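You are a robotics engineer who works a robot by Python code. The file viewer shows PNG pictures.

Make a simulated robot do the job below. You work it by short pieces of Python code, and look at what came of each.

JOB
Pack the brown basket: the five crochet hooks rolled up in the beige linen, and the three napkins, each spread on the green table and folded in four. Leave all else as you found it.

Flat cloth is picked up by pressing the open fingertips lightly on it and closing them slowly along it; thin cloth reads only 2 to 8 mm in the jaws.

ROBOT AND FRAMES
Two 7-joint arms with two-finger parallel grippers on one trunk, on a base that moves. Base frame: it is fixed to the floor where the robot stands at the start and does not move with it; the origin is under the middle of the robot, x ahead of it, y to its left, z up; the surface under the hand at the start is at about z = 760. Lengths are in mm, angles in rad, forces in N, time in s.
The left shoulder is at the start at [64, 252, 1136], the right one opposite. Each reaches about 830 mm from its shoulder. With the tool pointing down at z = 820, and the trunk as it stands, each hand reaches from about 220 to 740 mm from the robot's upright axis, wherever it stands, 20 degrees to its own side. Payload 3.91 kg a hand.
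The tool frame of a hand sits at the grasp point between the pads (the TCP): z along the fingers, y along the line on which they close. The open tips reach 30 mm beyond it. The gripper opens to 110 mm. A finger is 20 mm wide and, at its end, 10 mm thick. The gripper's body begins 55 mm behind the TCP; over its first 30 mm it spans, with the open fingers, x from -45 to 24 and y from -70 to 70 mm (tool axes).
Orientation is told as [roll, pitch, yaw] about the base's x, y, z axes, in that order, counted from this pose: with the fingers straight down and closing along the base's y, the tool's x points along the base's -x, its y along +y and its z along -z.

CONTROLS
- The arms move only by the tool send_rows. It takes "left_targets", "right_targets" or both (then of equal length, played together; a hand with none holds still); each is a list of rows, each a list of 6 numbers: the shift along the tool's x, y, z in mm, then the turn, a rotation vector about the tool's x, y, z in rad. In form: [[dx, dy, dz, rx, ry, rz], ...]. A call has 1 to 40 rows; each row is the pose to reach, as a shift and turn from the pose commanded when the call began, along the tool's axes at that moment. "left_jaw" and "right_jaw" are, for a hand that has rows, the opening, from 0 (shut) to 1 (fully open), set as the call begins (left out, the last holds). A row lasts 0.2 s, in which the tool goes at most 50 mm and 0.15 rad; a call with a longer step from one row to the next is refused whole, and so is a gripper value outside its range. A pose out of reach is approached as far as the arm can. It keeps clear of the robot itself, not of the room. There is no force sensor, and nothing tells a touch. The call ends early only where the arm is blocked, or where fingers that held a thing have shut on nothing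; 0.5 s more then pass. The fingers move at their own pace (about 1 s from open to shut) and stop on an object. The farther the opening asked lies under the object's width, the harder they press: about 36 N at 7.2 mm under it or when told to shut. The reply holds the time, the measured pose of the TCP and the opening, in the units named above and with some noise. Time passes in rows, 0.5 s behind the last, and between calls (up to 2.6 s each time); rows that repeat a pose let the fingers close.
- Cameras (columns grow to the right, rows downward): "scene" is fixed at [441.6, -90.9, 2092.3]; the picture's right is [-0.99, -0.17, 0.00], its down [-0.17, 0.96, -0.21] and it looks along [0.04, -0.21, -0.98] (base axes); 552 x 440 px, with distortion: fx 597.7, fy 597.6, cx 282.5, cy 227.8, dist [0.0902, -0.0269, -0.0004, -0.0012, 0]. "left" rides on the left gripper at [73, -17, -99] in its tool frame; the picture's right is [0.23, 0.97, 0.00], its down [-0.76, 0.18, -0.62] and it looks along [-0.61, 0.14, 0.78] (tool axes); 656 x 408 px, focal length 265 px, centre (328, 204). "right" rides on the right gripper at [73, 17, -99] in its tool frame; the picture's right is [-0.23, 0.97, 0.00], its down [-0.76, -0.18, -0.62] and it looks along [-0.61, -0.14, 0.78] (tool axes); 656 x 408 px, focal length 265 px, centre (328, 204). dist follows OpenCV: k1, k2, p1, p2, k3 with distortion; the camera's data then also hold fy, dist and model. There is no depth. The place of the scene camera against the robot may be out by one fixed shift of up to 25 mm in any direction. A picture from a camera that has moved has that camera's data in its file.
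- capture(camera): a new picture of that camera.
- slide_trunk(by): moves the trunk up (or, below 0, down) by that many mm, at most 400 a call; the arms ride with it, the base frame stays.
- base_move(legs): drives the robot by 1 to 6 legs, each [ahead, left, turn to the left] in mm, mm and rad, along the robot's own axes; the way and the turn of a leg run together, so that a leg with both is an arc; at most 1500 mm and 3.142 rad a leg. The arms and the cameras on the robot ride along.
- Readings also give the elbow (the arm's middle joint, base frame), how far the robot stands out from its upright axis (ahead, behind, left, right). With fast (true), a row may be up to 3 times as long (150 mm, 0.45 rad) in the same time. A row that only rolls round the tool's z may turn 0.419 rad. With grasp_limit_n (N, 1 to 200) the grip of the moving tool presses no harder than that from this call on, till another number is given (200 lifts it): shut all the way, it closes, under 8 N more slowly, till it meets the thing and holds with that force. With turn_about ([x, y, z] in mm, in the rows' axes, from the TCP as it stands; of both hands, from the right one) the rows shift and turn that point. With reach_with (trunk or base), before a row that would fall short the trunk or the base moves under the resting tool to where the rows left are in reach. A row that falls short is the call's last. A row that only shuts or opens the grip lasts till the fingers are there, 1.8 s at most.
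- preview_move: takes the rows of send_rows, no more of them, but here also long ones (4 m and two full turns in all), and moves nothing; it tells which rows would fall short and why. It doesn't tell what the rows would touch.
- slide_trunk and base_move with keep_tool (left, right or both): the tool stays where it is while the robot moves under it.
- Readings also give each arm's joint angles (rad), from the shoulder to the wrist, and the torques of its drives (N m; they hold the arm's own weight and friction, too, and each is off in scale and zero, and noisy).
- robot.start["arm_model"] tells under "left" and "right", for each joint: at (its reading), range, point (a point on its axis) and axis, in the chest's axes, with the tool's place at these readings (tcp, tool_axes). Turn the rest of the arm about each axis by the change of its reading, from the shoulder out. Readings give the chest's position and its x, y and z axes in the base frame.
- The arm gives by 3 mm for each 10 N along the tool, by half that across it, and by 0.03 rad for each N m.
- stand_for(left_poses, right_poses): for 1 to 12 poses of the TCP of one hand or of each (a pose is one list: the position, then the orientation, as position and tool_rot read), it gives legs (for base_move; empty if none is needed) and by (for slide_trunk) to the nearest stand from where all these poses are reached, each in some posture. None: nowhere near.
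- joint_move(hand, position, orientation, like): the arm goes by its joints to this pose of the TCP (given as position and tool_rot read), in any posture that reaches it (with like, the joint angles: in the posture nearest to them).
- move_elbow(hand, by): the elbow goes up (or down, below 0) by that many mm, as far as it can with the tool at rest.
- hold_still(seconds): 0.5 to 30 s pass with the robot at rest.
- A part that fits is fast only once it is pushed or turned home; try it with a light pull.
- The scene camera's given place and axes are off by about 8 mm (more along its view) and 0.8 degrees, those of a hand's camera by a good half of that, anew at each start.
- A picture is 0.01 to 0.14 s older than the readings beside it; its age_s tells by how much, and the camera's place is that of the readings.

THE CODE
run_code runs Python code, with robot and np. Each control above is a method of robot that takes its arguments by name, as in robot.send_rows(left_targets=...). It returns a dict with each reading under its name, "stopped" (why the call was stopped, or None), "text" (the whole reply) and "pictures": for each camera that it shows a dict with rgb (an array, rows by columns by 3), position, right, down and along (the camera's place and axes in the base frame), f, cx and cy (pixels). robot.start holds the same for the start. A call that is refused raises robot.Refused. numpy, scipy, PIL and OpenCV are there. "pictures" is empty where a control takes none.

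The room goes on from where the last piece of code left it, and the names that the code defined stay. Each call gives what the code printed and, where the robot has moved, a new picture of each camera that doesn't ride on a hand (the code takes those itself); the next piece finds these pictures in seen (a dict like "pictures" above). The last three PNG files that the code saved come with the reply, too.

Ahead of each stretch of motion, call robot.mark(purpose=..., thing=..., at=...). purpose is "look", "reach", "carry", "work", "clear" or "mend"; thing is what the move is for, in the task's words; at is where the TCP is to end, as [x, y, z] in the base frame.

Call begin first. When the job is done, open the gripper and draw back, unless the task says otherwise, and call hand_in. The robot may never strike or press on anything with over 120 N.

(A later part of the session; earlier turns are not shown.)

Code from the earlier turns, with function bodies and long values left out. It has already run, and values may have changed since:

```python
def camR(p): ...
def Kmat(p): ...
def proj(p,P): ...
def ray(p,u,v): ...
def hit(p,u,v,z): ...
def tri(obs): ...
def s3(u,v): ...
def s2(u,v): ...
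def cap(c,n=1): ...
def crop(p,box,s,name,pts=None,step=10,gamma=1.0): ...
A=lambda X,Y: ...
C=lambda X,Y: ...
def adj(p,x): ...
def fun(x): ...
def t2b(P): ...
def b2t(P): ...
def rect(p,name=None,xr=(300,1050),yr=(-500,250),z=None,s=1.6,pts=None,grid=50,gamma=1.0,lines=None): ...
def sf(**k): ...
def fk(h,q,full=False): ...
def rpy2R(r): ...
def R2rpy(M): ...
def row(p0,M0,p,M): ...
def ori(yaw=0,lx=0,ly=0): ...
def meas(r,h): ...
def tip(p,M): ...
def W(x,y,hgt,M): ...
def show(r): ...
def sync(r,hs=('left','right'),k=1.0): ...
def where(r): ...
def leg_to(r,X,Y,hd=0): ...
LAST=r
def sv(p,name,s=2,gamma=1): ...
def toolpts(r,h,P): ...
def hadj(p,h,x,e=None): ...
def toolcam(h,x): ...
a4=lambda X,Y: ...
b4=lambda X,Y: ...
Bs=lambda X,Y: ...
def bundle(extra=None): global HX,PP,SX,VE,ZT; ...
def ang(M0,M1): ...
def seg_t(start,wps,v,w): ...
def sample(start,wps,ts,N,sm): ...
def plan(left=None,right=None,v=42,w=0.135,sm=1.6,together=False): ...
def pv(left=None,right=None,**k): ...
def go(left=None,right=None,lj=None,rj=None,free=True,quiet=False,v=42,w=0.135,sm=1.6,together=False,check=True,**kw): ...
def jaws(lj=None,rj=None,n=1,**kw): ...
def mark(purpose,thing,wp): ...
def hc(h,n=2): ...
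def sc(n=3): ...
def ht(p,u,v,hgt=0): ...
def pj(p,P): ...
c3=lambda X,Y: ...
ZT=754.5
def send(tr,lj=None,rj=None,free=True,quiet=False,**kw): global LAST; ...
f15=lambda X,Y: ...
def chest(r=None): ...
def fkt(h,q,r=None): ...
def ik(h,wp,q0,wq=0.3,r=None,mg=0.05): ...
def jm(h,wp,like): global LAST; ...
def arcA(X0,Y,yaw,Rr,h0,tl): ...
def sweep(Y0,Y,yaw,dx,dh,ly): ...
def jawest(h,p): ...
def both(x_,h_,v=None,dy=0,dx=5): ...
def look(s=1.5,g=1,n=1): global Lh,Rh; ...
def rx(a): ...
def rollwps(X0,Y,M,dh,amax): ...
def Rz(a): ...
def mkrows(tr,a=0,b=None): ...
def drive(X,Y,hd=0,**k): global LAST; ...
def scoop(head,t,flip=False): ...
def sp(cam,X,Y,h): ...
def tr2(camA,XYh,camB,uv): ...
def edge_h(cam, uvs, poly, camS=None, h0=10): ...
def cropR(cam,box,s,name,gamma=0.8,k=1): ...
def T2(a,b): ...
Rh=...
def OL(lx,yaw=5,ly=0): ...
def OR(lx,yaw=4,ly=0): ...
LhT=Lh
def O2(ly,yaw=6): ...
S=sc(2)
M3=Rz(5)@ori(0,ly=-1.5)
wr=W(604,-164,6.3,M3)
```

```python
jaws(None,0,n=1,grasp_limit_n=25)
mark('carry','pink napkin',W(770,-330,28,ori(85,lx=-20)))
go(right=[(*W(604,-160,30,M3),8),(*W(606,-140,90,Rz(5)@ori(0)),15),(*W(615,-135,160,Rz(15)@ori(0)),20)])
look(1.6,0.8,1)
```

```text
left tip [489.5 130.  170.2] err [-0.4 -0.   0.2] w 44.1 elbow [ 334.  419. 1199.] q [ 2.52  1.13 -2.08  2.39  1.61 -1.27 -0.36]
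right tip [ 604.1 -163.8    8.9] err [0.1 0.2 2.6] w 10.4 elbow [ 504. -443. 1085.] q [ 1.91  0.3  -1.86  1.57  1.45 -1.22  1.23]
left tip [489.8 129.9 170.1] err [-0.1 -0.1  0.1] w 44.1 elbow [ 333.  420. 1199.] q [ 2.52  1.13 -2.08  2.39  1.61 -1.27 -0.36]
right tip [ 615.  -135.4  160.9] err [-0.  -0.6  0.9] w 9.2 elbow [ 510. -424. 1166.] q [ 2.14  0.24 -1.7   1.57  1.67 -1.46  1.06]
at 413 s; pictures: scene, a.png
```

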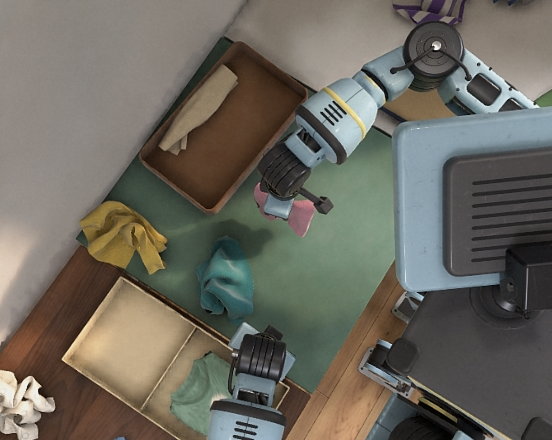

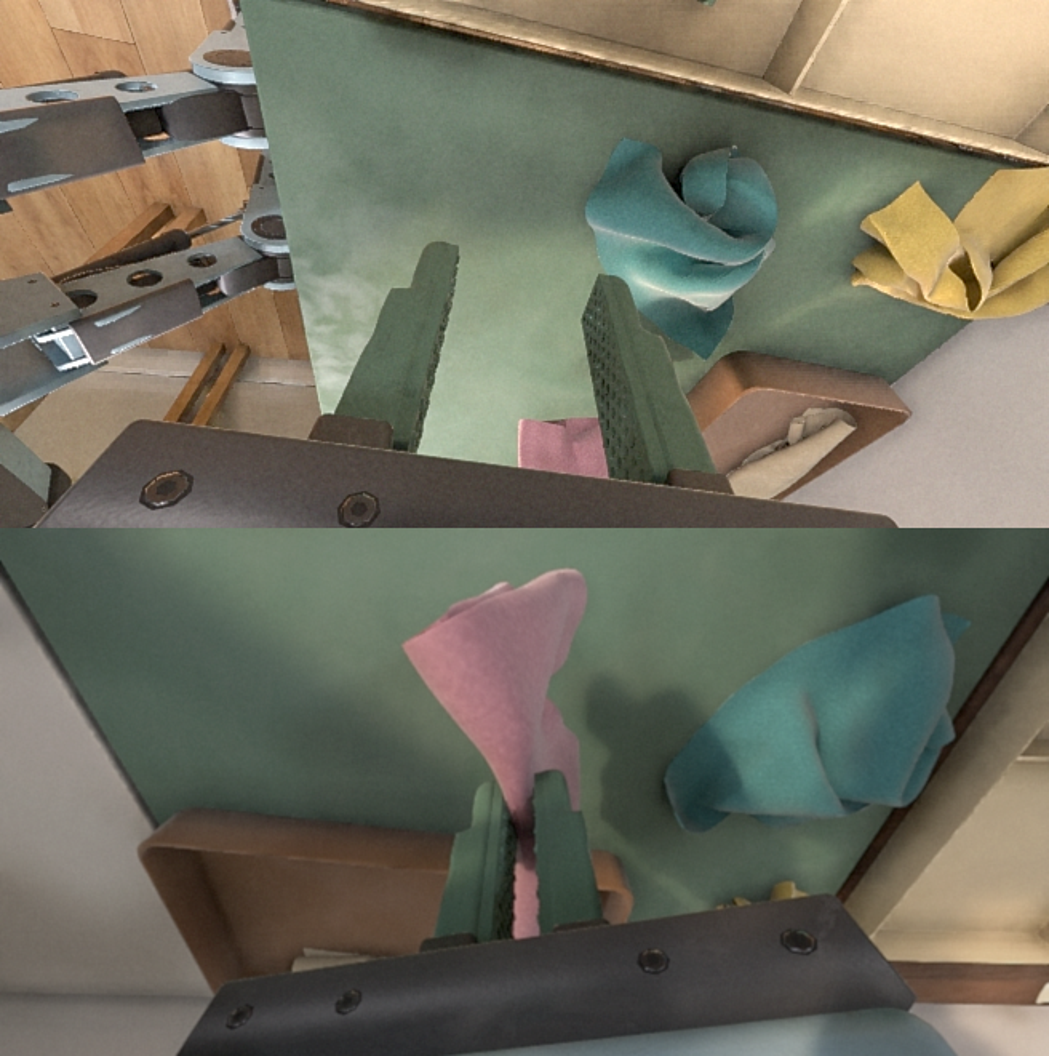

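```python
def OB(ly,lx=-15,yaw=-4.6): return Rz(yaw)@ori(0,lx=lx,ly=ly)
Rw=[W(700,-290,190,OB(0,-8,0)),W(800,-388,178,OB(0)),(*W(806,-394,135,OB(0)),18),(*W(807,-380,108,OB(4)),15),(*W(811,-335,60,OB(12)),15),(*W(814,-298,32,OB(18)),12)]
pv(None,Rw)
mark('carry','pink napkin',Rw[-1])
go(right=Rw,v=30)
look(1.6,0.8,1)
S=sc(2)
rect(S,'b.png',xr=(700,1000),yr=(-450,-30),z=ZT+20,s=2.4,grid=50,gamma=0.8)
```

```text
23 rows: every row is in reach
left tip [489.6 129.8 170.1] err [-0.2 -0.2  0.1] w 44.1 elbow [ 334.  419. 1199.] q [ 2.52  1.13 -2.08  2.39  1.61 -1.27 -0.36]
right tip [ 813.4 -298.5   32.3] err [-0.6 -0.5  0.3] w 9.0 elbow [ 511. -380. 1083.] q [ 1.91  0.1  -1.9   0.75  1.31 -1.28  0.86]
at 420 s; pictures: scene, a.png, b.png
```

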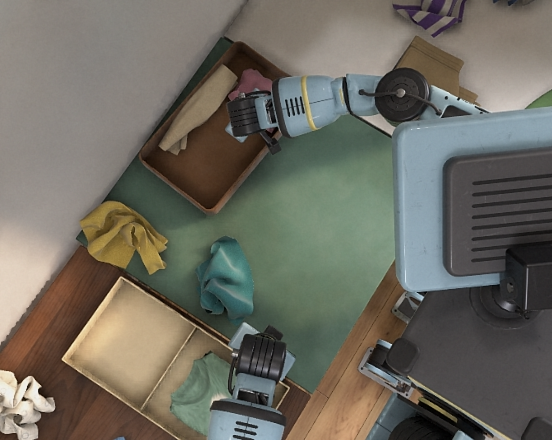

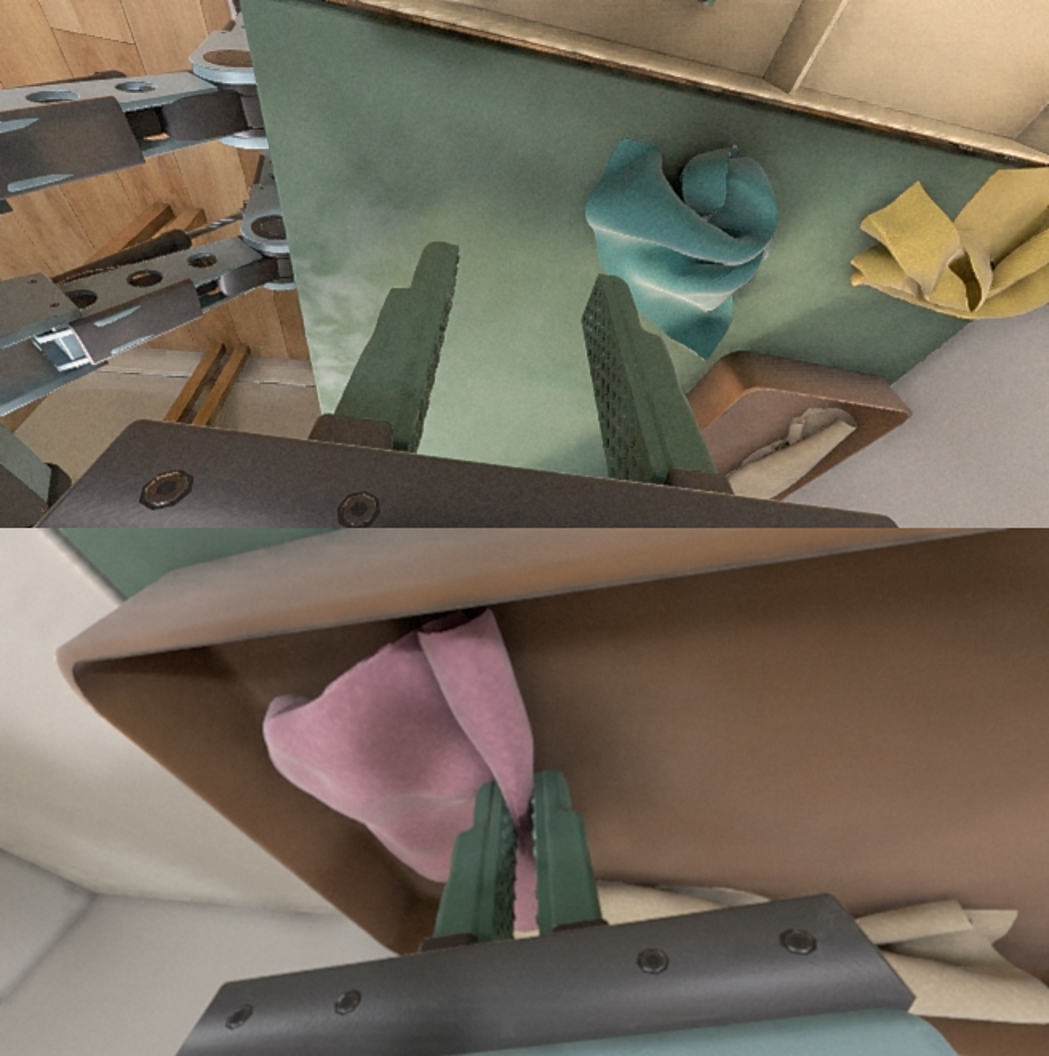

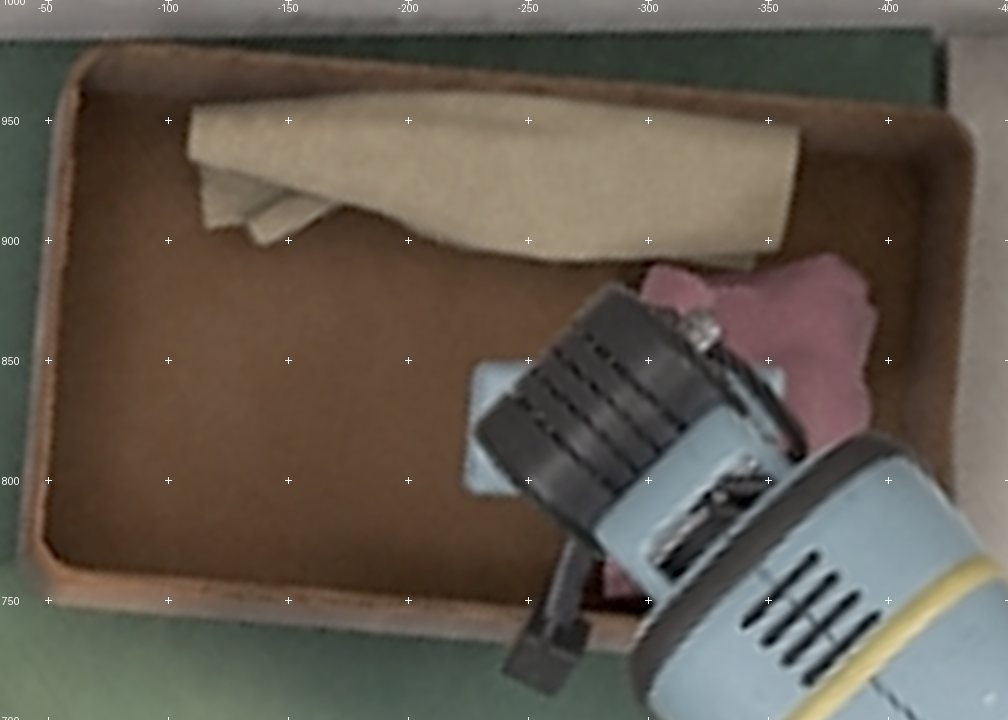

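```python
mark('clear','pink napkin',W(790,-260,110,OB(0)))
go(right=[(*W(814,-298,26,OB(8)),2)],rj=26,w=0.05,quiet=True)
go(right=[(*W(816,-272,22,OB(0)),6),(*W(818,-238,23,OB(0)),8),(*W(815,-236,70,OB(0)),20),W(760,-250,120,OB(0,-15))])
look(1.6,0.8,1)
S=sc(2)
rect(S,'b.png',xr=(700,1000),yr=(-450,-30),z=ZT+20,s=2.4,grid=50,gamma=0.8)
```

```text
left tip [489.7 130.  169.9] err [-0.1 -0.  -0.1] w 44.1 elbow [ 334.  419. 1200.] q [ 2.52  1.13 -2.08  2.39  1.61 -1.26 -0.36]
right tip [ 759.9 -250.6  120.2] err [-0.1 -0.6  0.2] w 25.9 elbow [ 501. -473. 1138.] q [ 2.06  0.39 -1.76  1.34  1.4  -1.26  1.08]
at 425 s; pictures: scene, a.png, b.png
```

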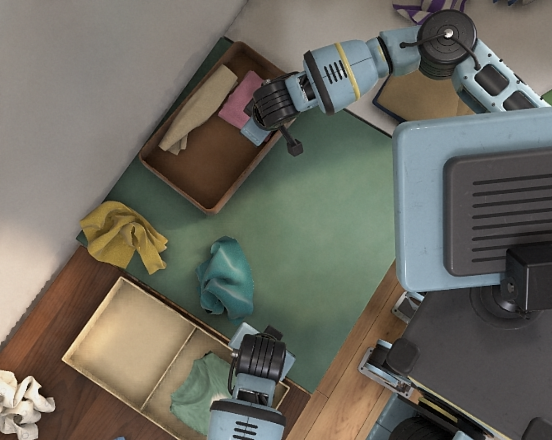

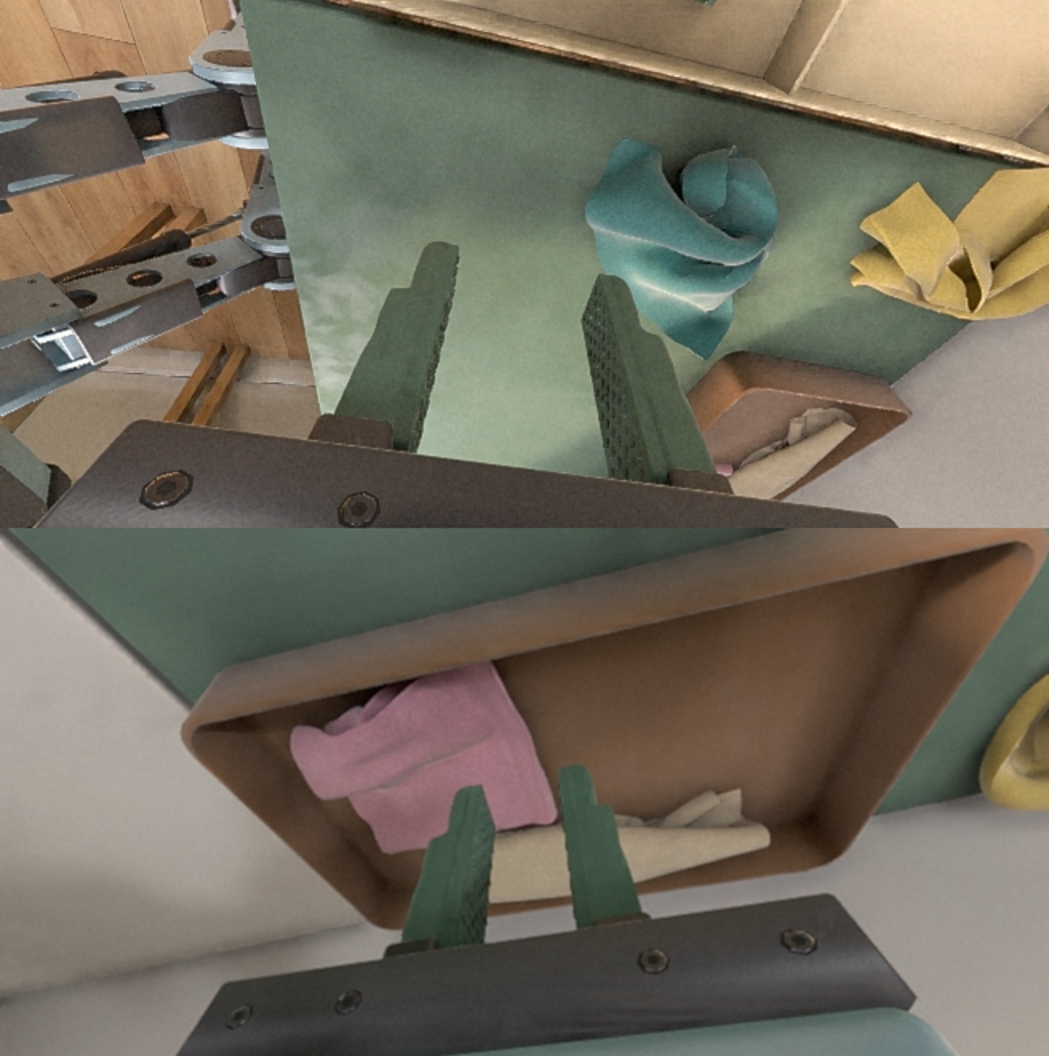

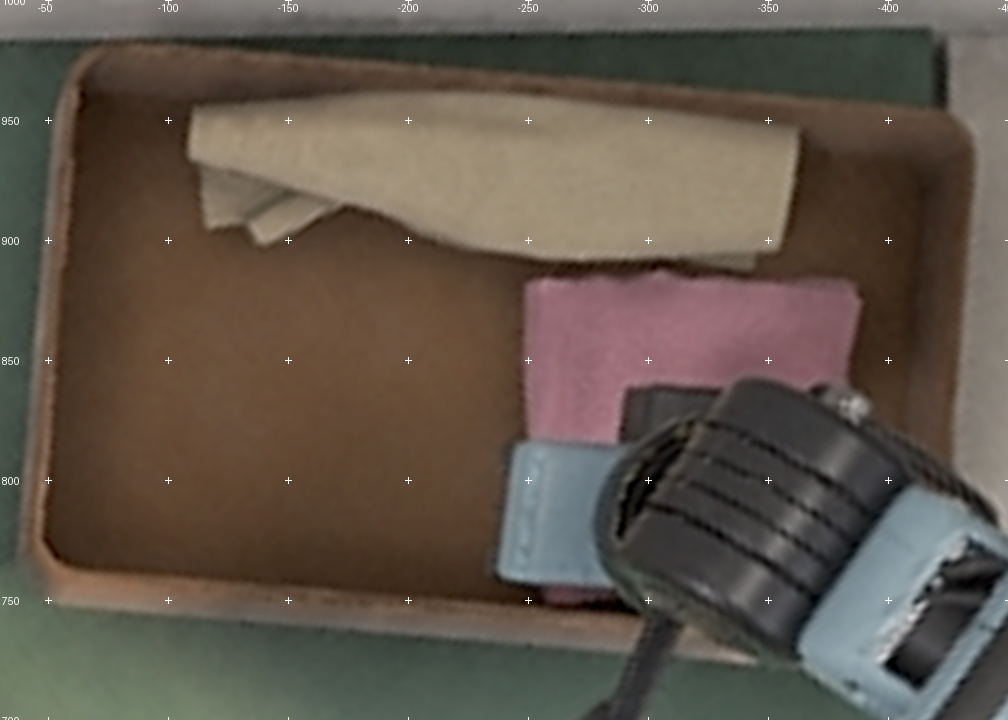

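```python
Rh=hc('right',4)
crop(Rh,(160,65,370,220),5,'a.png',gamma=0.65)
rect(Rh,'b.png',xr=(720,920),yr=(-430,-220),z=ZT+15,s=4.5,grid=20,gamma=0.7)
```

```text
at 425 s; pictures: a.png, b.png
```

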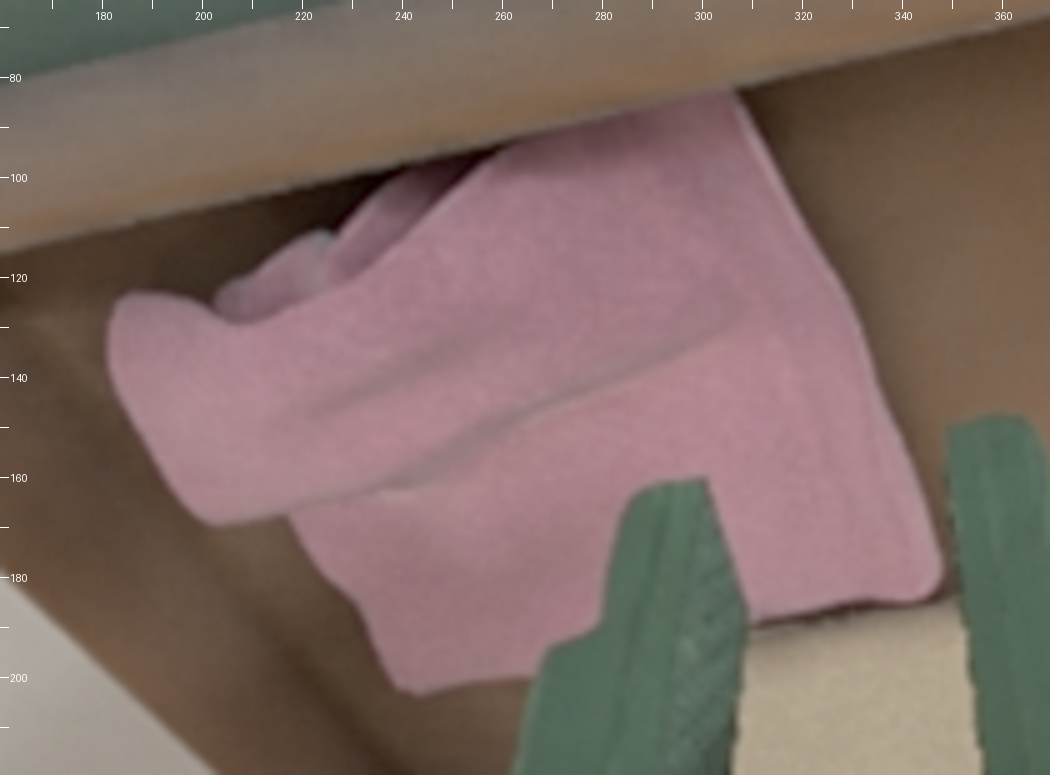

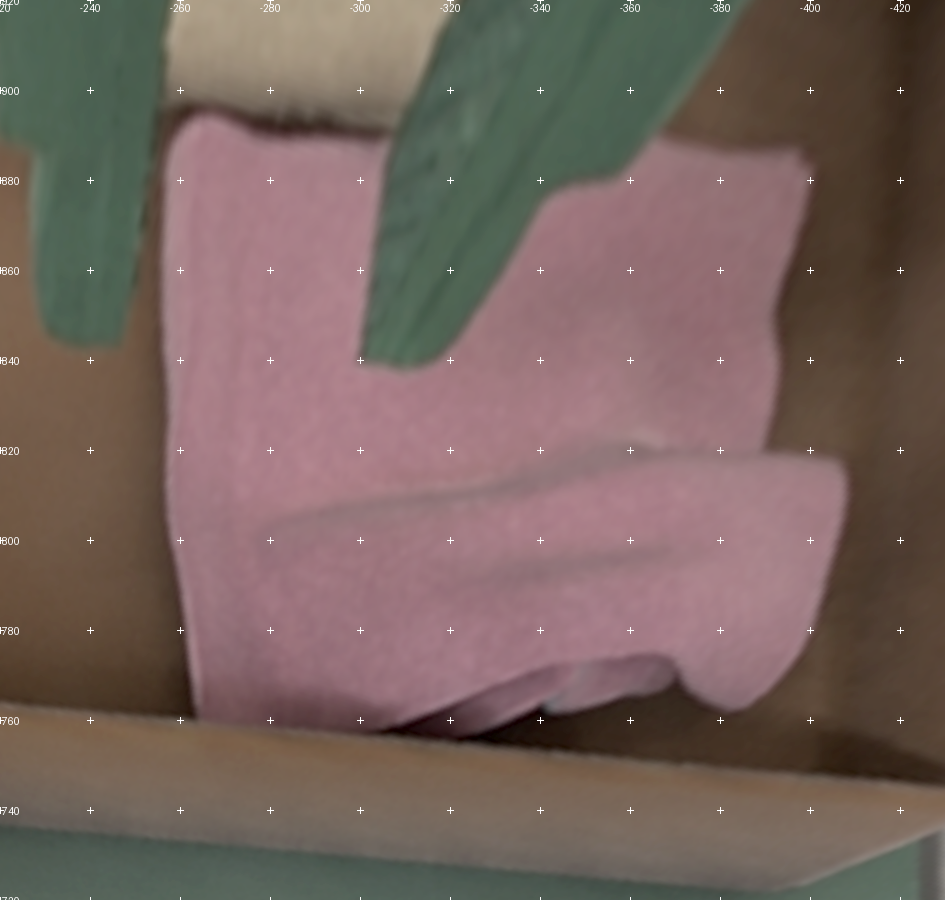

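```python
Mq=OB(0,-6)
mark('work','pink napkin',W(770,-360,16,Mq))
go(right=[W(795,-345,70,Mq),(*W(798,-350,36,Mq),12),(*W(786,-354,22,Mq),5),(*W(772,-358,16,Mq),4),(*W(772,-358,45,Mq),12),W(720,-330,110,OB(0,-10)),W(600,-280,130,ori(20,lx=-5))],rj=26)
look(1.6,0.8,2)
S=sc(3)
rect(S,'b.png',xr=(700,1000),yr=(-450,-30),z=ZT+20,s=2.4,grid=50,gamma=0.7)
crop(Rh,(160,65,480,260),3.2,'c.png',gamma=0.65)
```

```text
left tip [489.7 129.9 170.1] err [-0.1 -0.1  0.1] w 44.1 elbow [ 334.  419. 1199.] q [ 2.52  1.13 -2.08  2.39  1.61 -1.27 -0.36]
right tip [ 599.8 -280.6  129.9] err [-0.2 -0.6 -0.1] w 25.9 elbow [ 459. -560. 1155.] q [ 2.13  0.68 -1.78  1.94  1.5  -1.38  0.92]
Traceback (most recent call last):
  File "code137", line 7, in <module>
    crop(Rh,(160,65,480,260),3.2,'c.png',gamma=0.65)
    ~~~~^^^^^^^^^^^^^^^^^^^^^^^^^^^^^^^^^^^^^^^^^^^^
  File "code3", line 12, in crop
    im=Image.fromarray(a).crop(box).resize(((x1-x0)*s,(y1-y0)*s),Image.BICUBIC)
TypeError: 'float' object cannot be interpreted as an integer
at 430 s; pictures: scene, a.png, b.png
```

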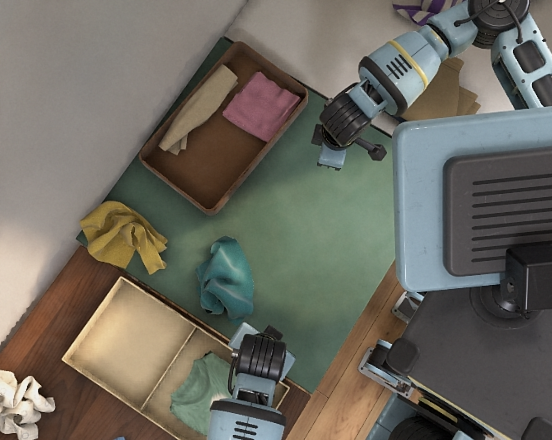

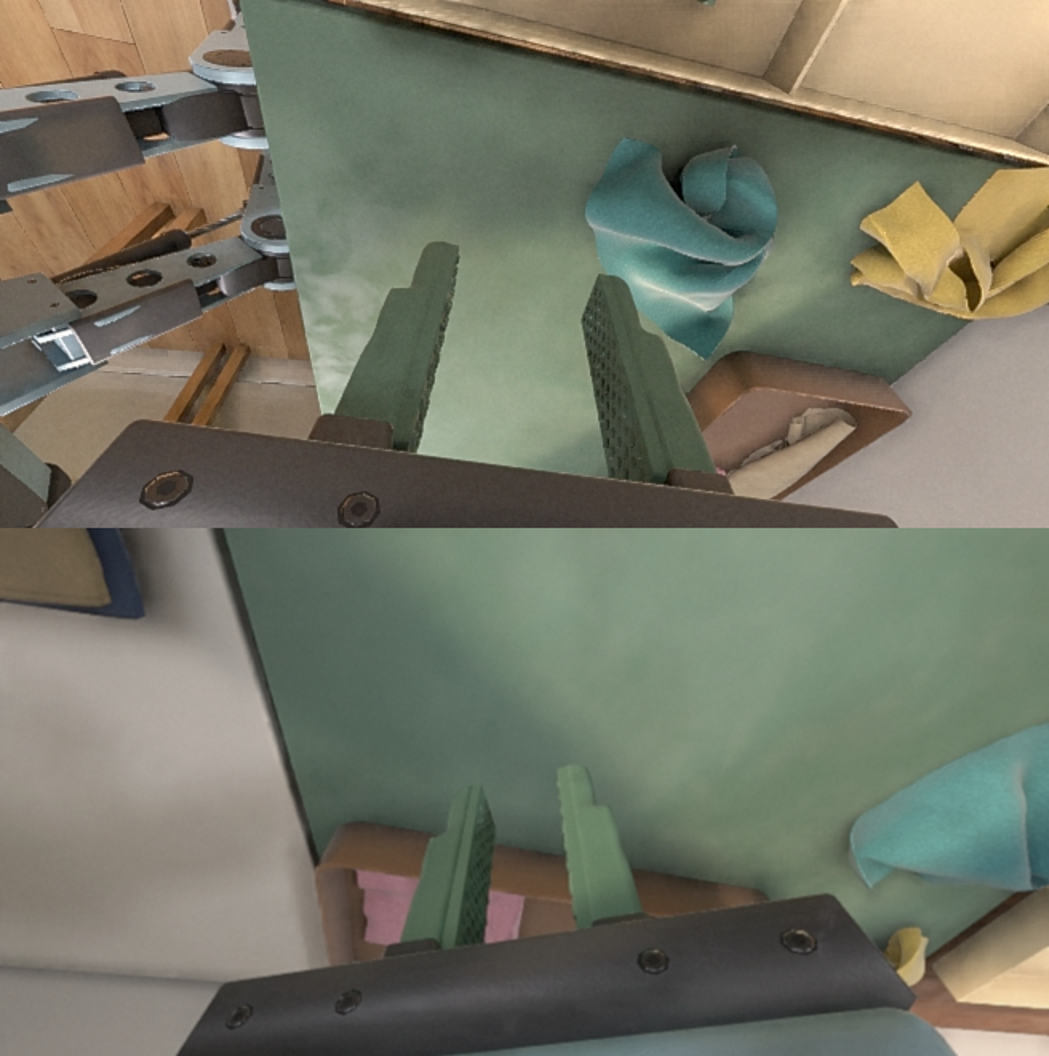

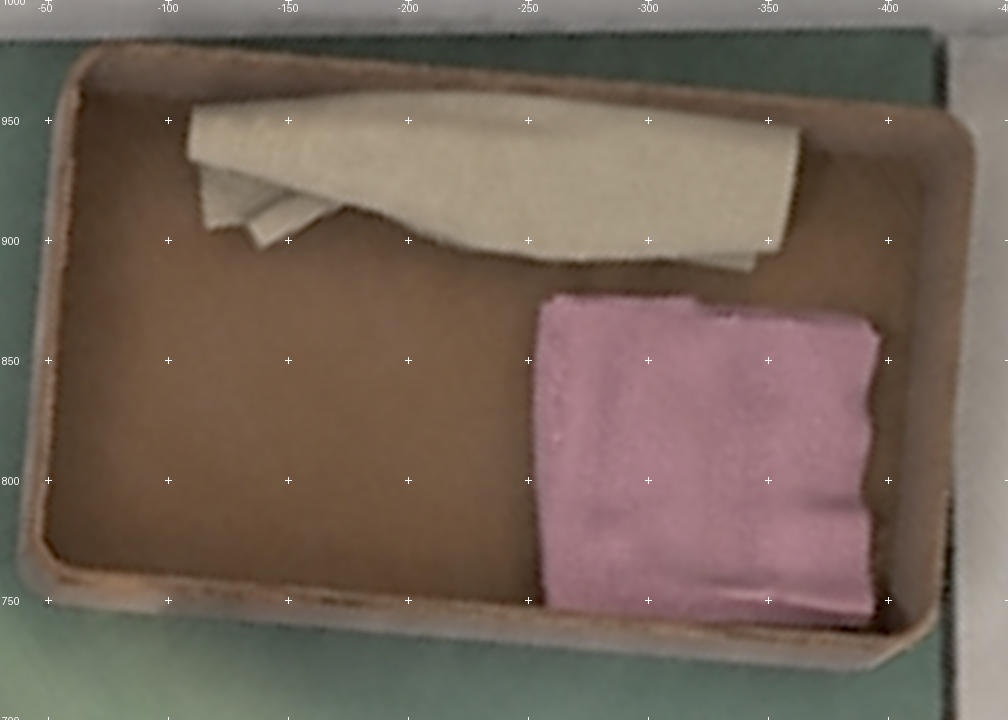

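```python
Lh=hc('left',5); S=sc(5); Rh=hc('right',3)
crop(Lh,(355,70,505,235),6,'a.png',gamma=0.65)
rect(S,'b.png',xr=(540,740),yr=(-50,170),z=ZT+15,s=4.6,grid=20,gamma=0.65)
crop(Rh,(520,100,656,240),6,'c.png',gamma=0.65)
```

```text
at 430 s; pictures: a.png, b.png, c.png
```

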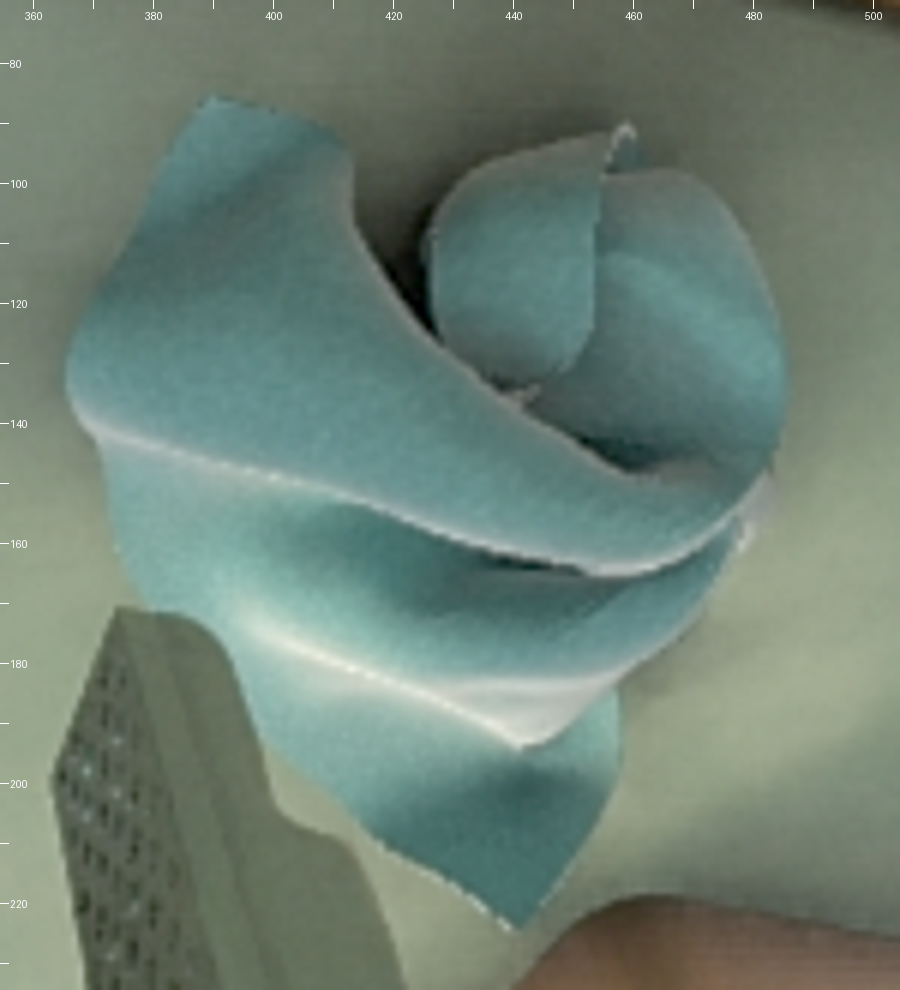

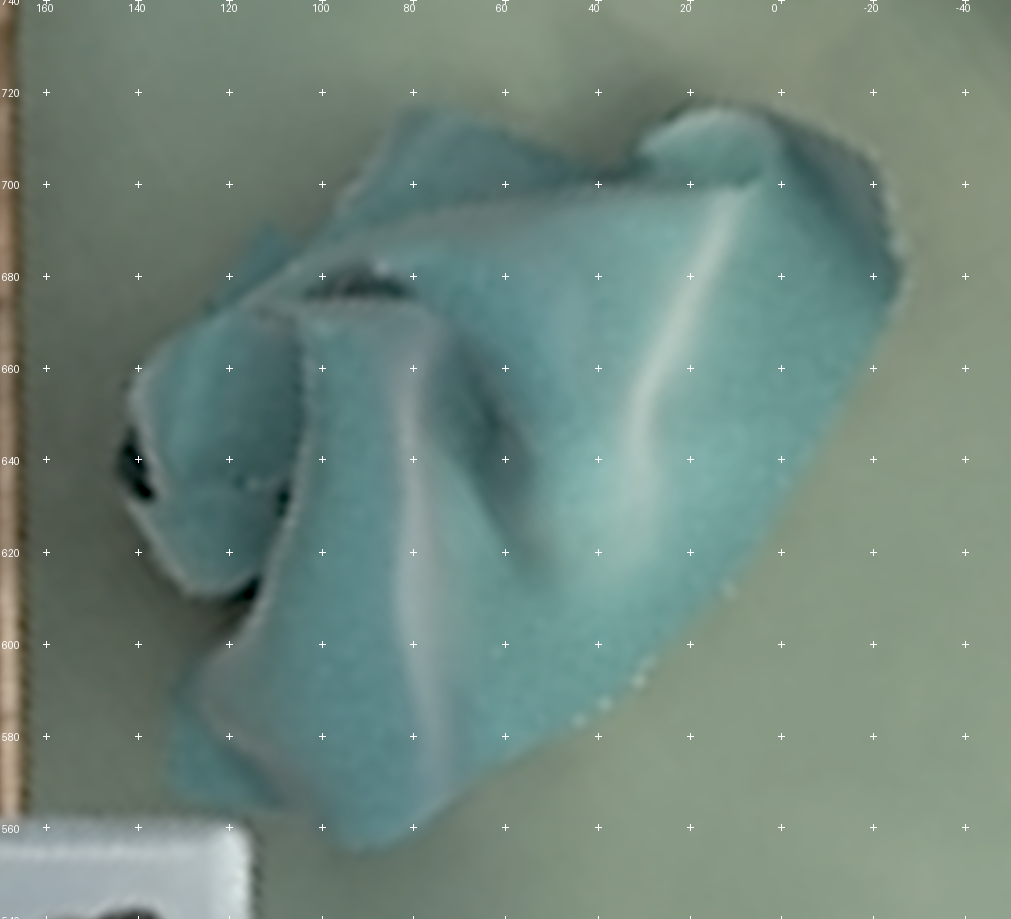

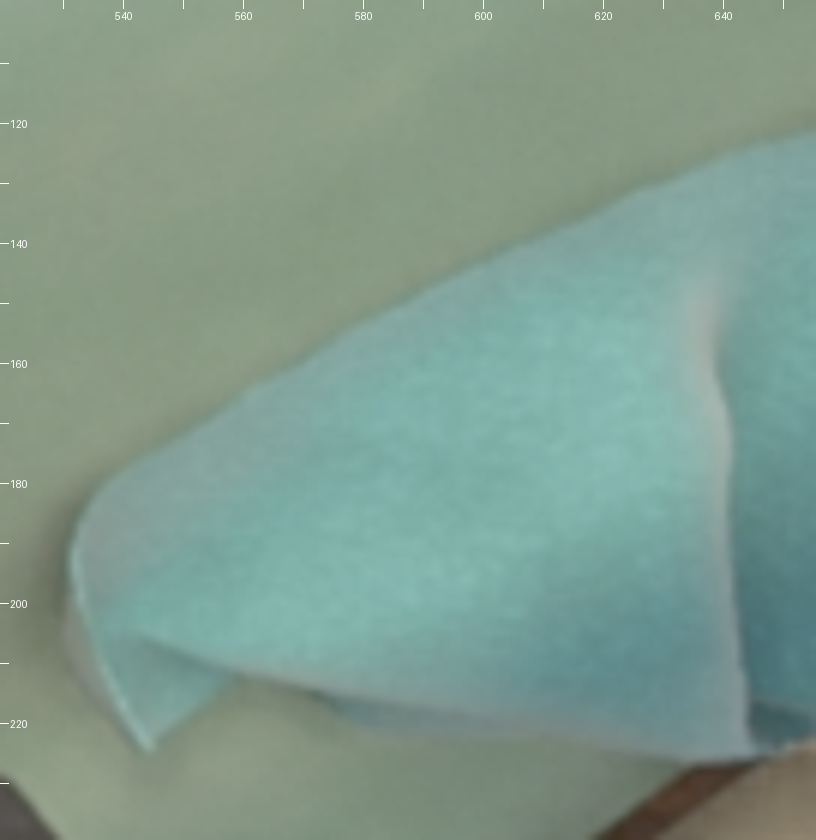

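```python
print('Q',T2((Lh,440,225),(Rh,544,225)))
print('P',[ht(Lh,389.5,85,h) for h in (1,5,10)], tr2(S,[567,133,15],Lh,(389.5,85)))
for uv in [(413,95),(366,132),(380,100),(417,208)]: print(uv,[ht(Lh,*uv,h) for h in (2,10,20)])
edge_h(Lh,[(440,225),(448,215),(455,202),(457,190),(430,217),(418,209)],[(640,-2),(678,-26),(690,-25),(705,-20),(714,-5),(717,10),(712,24),(705,30)],h0=15)
print([ht(Rh,532,190,h) for h in (3,10,15)])
```

```text
Q (array([695.8, -23.5,  45.9]), np.float64(3.9))
P [array([565.36, 129.87,   1.  ]), array([563.92, 131.08,   5.  ]), array([562.12, 132.6 ,  10.  ])] (array([566.5, 131.7,   2.6]), array([2.2, 2.2]))
(413, 95) [array([593.8 , 125.39,   2.  ]), array([590.09, 127.95,  10.  ]), array([585.46, 131.15,  20.  ])]
(366, 132) [array([557.86,  74.31,   2.  ]), array([555.19,  78.34,  10.  ]), array([551.85,  83.38,  20.  ])]
(380, 100) [array([560.78, 113.4 ,   2.  ]), array([558.02, 116.31,  10.  ]), array([554.57, 119.94,  20.  ])]
(417, 208) [array([675.97, -34.02,   2.  ]), array([669.89, -26.86,  10.  ]), array([662.29, -17.92,  20.  ])]
(440, 225) (array([689.2, -19.8,  47. ]), np.float64(0.1))
(448, 215) (array([704.6, -13.6,  31.5]), np.float64(0.1))
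(455, 202) (array([714.5,  -0.2,  16.9]), np.float64(0.1))
(457, 190) (array([720. ,   8.7,  -0.2]), np.float64(0.1))
(430, 217) (array([682.5, -23.8,  29.2]), np.float64(0.1))
(418, 209) (array([660.6, -15. ,  25.1]), np.float64(0.1))
[array([684.86, -20.74,   3.  ]), array([680.01, -28.24,  10.  ]), array([676.55, -33.59,  15.  ])]
at 430 s; pictures: none, as the robot has not moved
```

```python
MQ=Rz(37)@ori(180,lx=-15)
MP=Rz(-10)@ori(-90)
Lw=[W(574,116,62,MP)]
Rw=[W(620,-200,130,ori(90,lx=-8)),W(660,-90,115,ori(160,lx=-10,ly=-6)),W(688,-26,80,MQ)]
pv(Lw,Rw)
print(ik('right',Rw[-1],np.array(LAST['right_joint angles'])+np.array([0,0,0,0,0,0,-3])))
print(np.round(MQ,2))
```

```text
28 rows: every row is in reach
(array([ 1.97, -0.04, -1.76,  1.18,  1.42, -1.15, -2.52]), np.float64(0.001047282470181369))
[[ 0.77  0.6   0.21]
 [ 0.58 -0.8   0.16]
 [ 0.26 -0.   -0.97]]
at 430 s; pictures: scene
```

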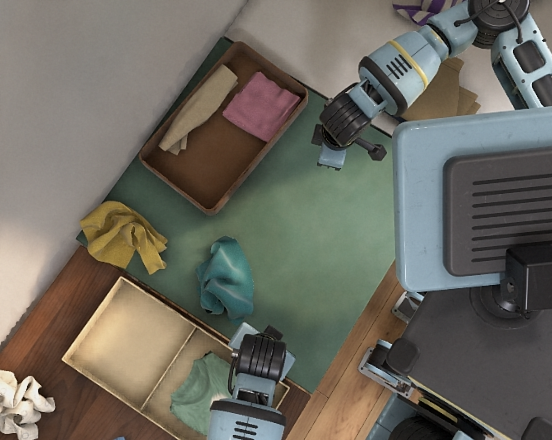

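```python
mark('reach','teal napkin',W(696,-20,28,MQ))
go(Lw,Rw,lj=42,rj=28)
look(1.6,0.8,2)
crop(Lh,(230,70,480,270),4,'b.png',gamma=0.7)
crop(Rh,(230,40,480,270),4,'c.png',gamma=0.7)
```

```text
left tip [573.4 116.   61.7] err [-0.6 -0.1 -0.3] w 41.2 elbow [ 427.  352. 1170.] q [ 2.24  0.8  -2.14  1.96  1.54 -1.13 -0.62]
right tip [687.6 -25.8  79.8] err [-0.3  0.1 -0.2] w 28.8 elbow [ 512. -332. 1116.] q [ 2.   -0.04 -1.81  1.18  1.47 -1.12 -2.52]
at 436 s; pictures: scene, a.png, b.png, c.png
```

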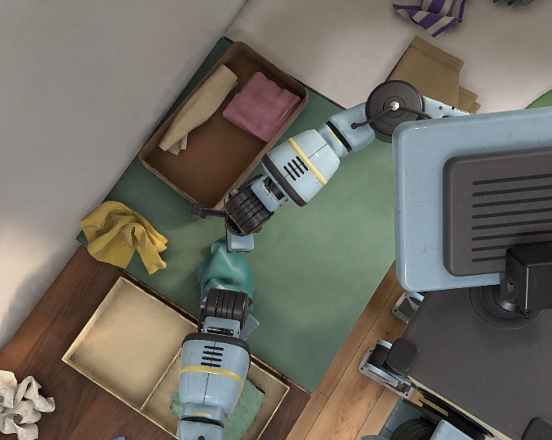

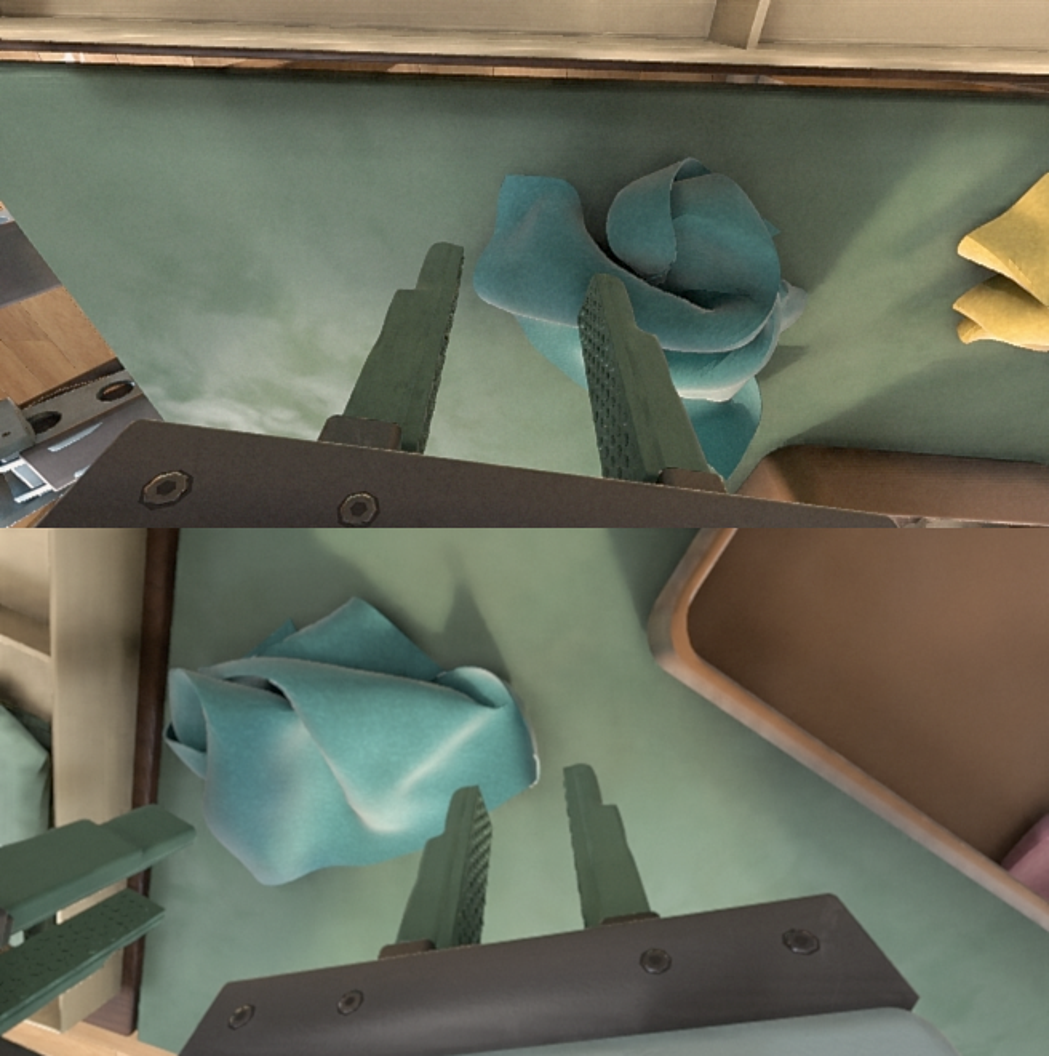

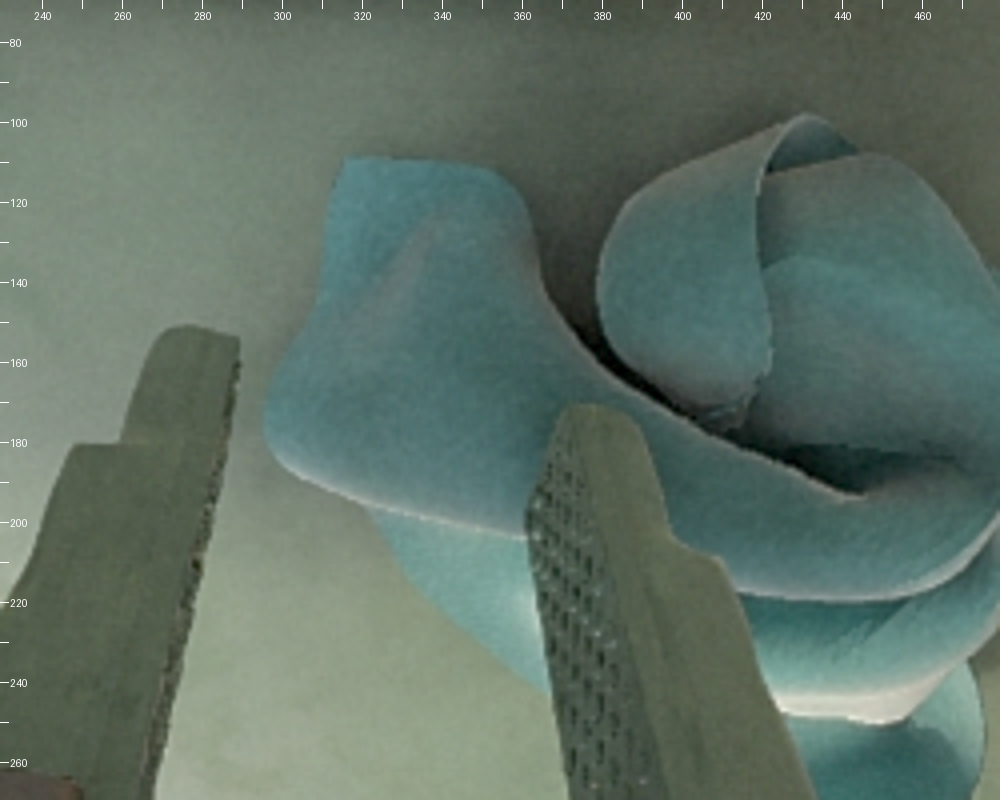

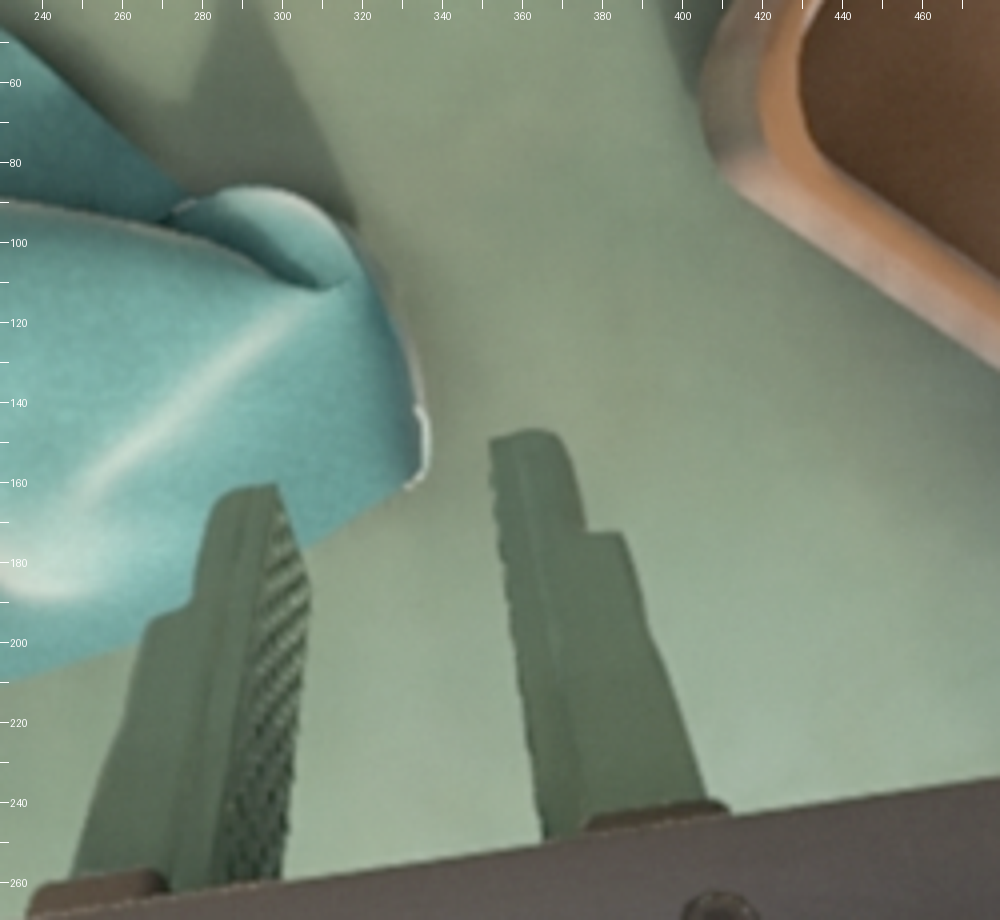

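```python
print('Q',T2((LhT,440,225),(Rh,333,141)),T2((Lh,456,303),(Rh,333,141)))
print('P',T2((LhT,389.5,85),(Lh,316,108.5)),ht(Lh,316,108.5,2))
print('e1',T2((LhT,408,91),(Lh,352,112)),T2((LhT,413,97),(Lh,361,124)),T2((LhT,413.5,107),(Lh,365,142)))
print('bulge',T2((LhT,366,132),(Lh,296,174)),T2((LhT,370,141),(Lh,303,188)),T2((Lh,303,188),(Rh,168,222)))
print([ht(Lh,310,143,h) for h in (2,8,15)])
```

```text
Q (array([695.2, -23.8,  41.7]), np.float64(1.6)) (array([696.3, -22.8,  45.7]), np.float64(0.7))
P (array([564.8, 131.1,   2.3]), np.float64(0.9)) [564.72 131.88   2.  ]
e1 (array([589.7, 127. ,  -5.4]), np.float64(1.0)) (array([596.2, 122. ,  -0.6]), np.float64(0.4)) (array([599.2, 112.8,   5.6]), np.float64(1.6))
bulge (array([551.9,  84.9,  15.8]), np.float64(3.4)) (array([557.5,  78.1,  22.7]), np.float64(2.9)) (array([557.9,  80.8,  19.9]), np.float64(1.6))
[array([560.71, 106.93,   2.  ]), array([561.07, 109.78,   8.  ]), array([561.48, 113.11,  15.  ])]
at 436 s; pictures: none, as the robot has not moved
```

```python
MP=Rz(-10)@ori(-90,lx=-1)
go([W(576,115,25,MP),(*W(576,115,1.8,MP),6)],[W(694,-22,55,MQ),(*W(697,-20,26,MQ),8)],lj=40)
jaws(0,0,n=3,grasp_limit_n=7.8)
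jaws(0,0,n=1,grasp_limit_n=25)
look(1.6,0.8,1)
```

```text
left tip [576.1 114.4   4.6] err [-0.  -0.8  2.8] w 40.9 elbow [ 440.  340. 1142.] q [ 2.13  0.76 -2.19  1.9   1.42 -1.02 -0.58]
right tip [696.5 -20.2  26.5] err [-0.5 -0.3  0.5] w 28.8 elbow [ 505. -312. 1081.] q [ 1.9  -0.1  -1.84  1.03  1.44 -1.05 -2.58]
left tip [577.4 114.4   5.3] err [ 1.2 -0.7  3.5] w 10.6 elbow [ 439.  341. 1142.] q [ 2.13  0.76 -2.19  1.9   1.42 -1.02 -0.58]
right tip [696.2 -20.2  26.8] err [-0.7 -0.3  0.8] w 1.8 elbow [ 505. -313. 1081.] q [ 1.9  -0.1  -1.84  1.04  1.43 -1.05 -2.58]
left tip [576.9 114.1   5.4] err [ 0.8 -0.9  3.6] w 2.2 elbow [ 439.  342. 1141.] q [ 2.13  0.76 -2.18  1.9   1.42 -1.01 -0.59]
right tip [696.  -20.4  27.2] err [-1.  -0.5  1.2] w 1.8 elbow [ 505. -313. 1081.] q [ 1.9  -0.1  -1.84  1.04  1.43 -1.05 -2.57]
at 441 s; pictures: scene, a.png
```

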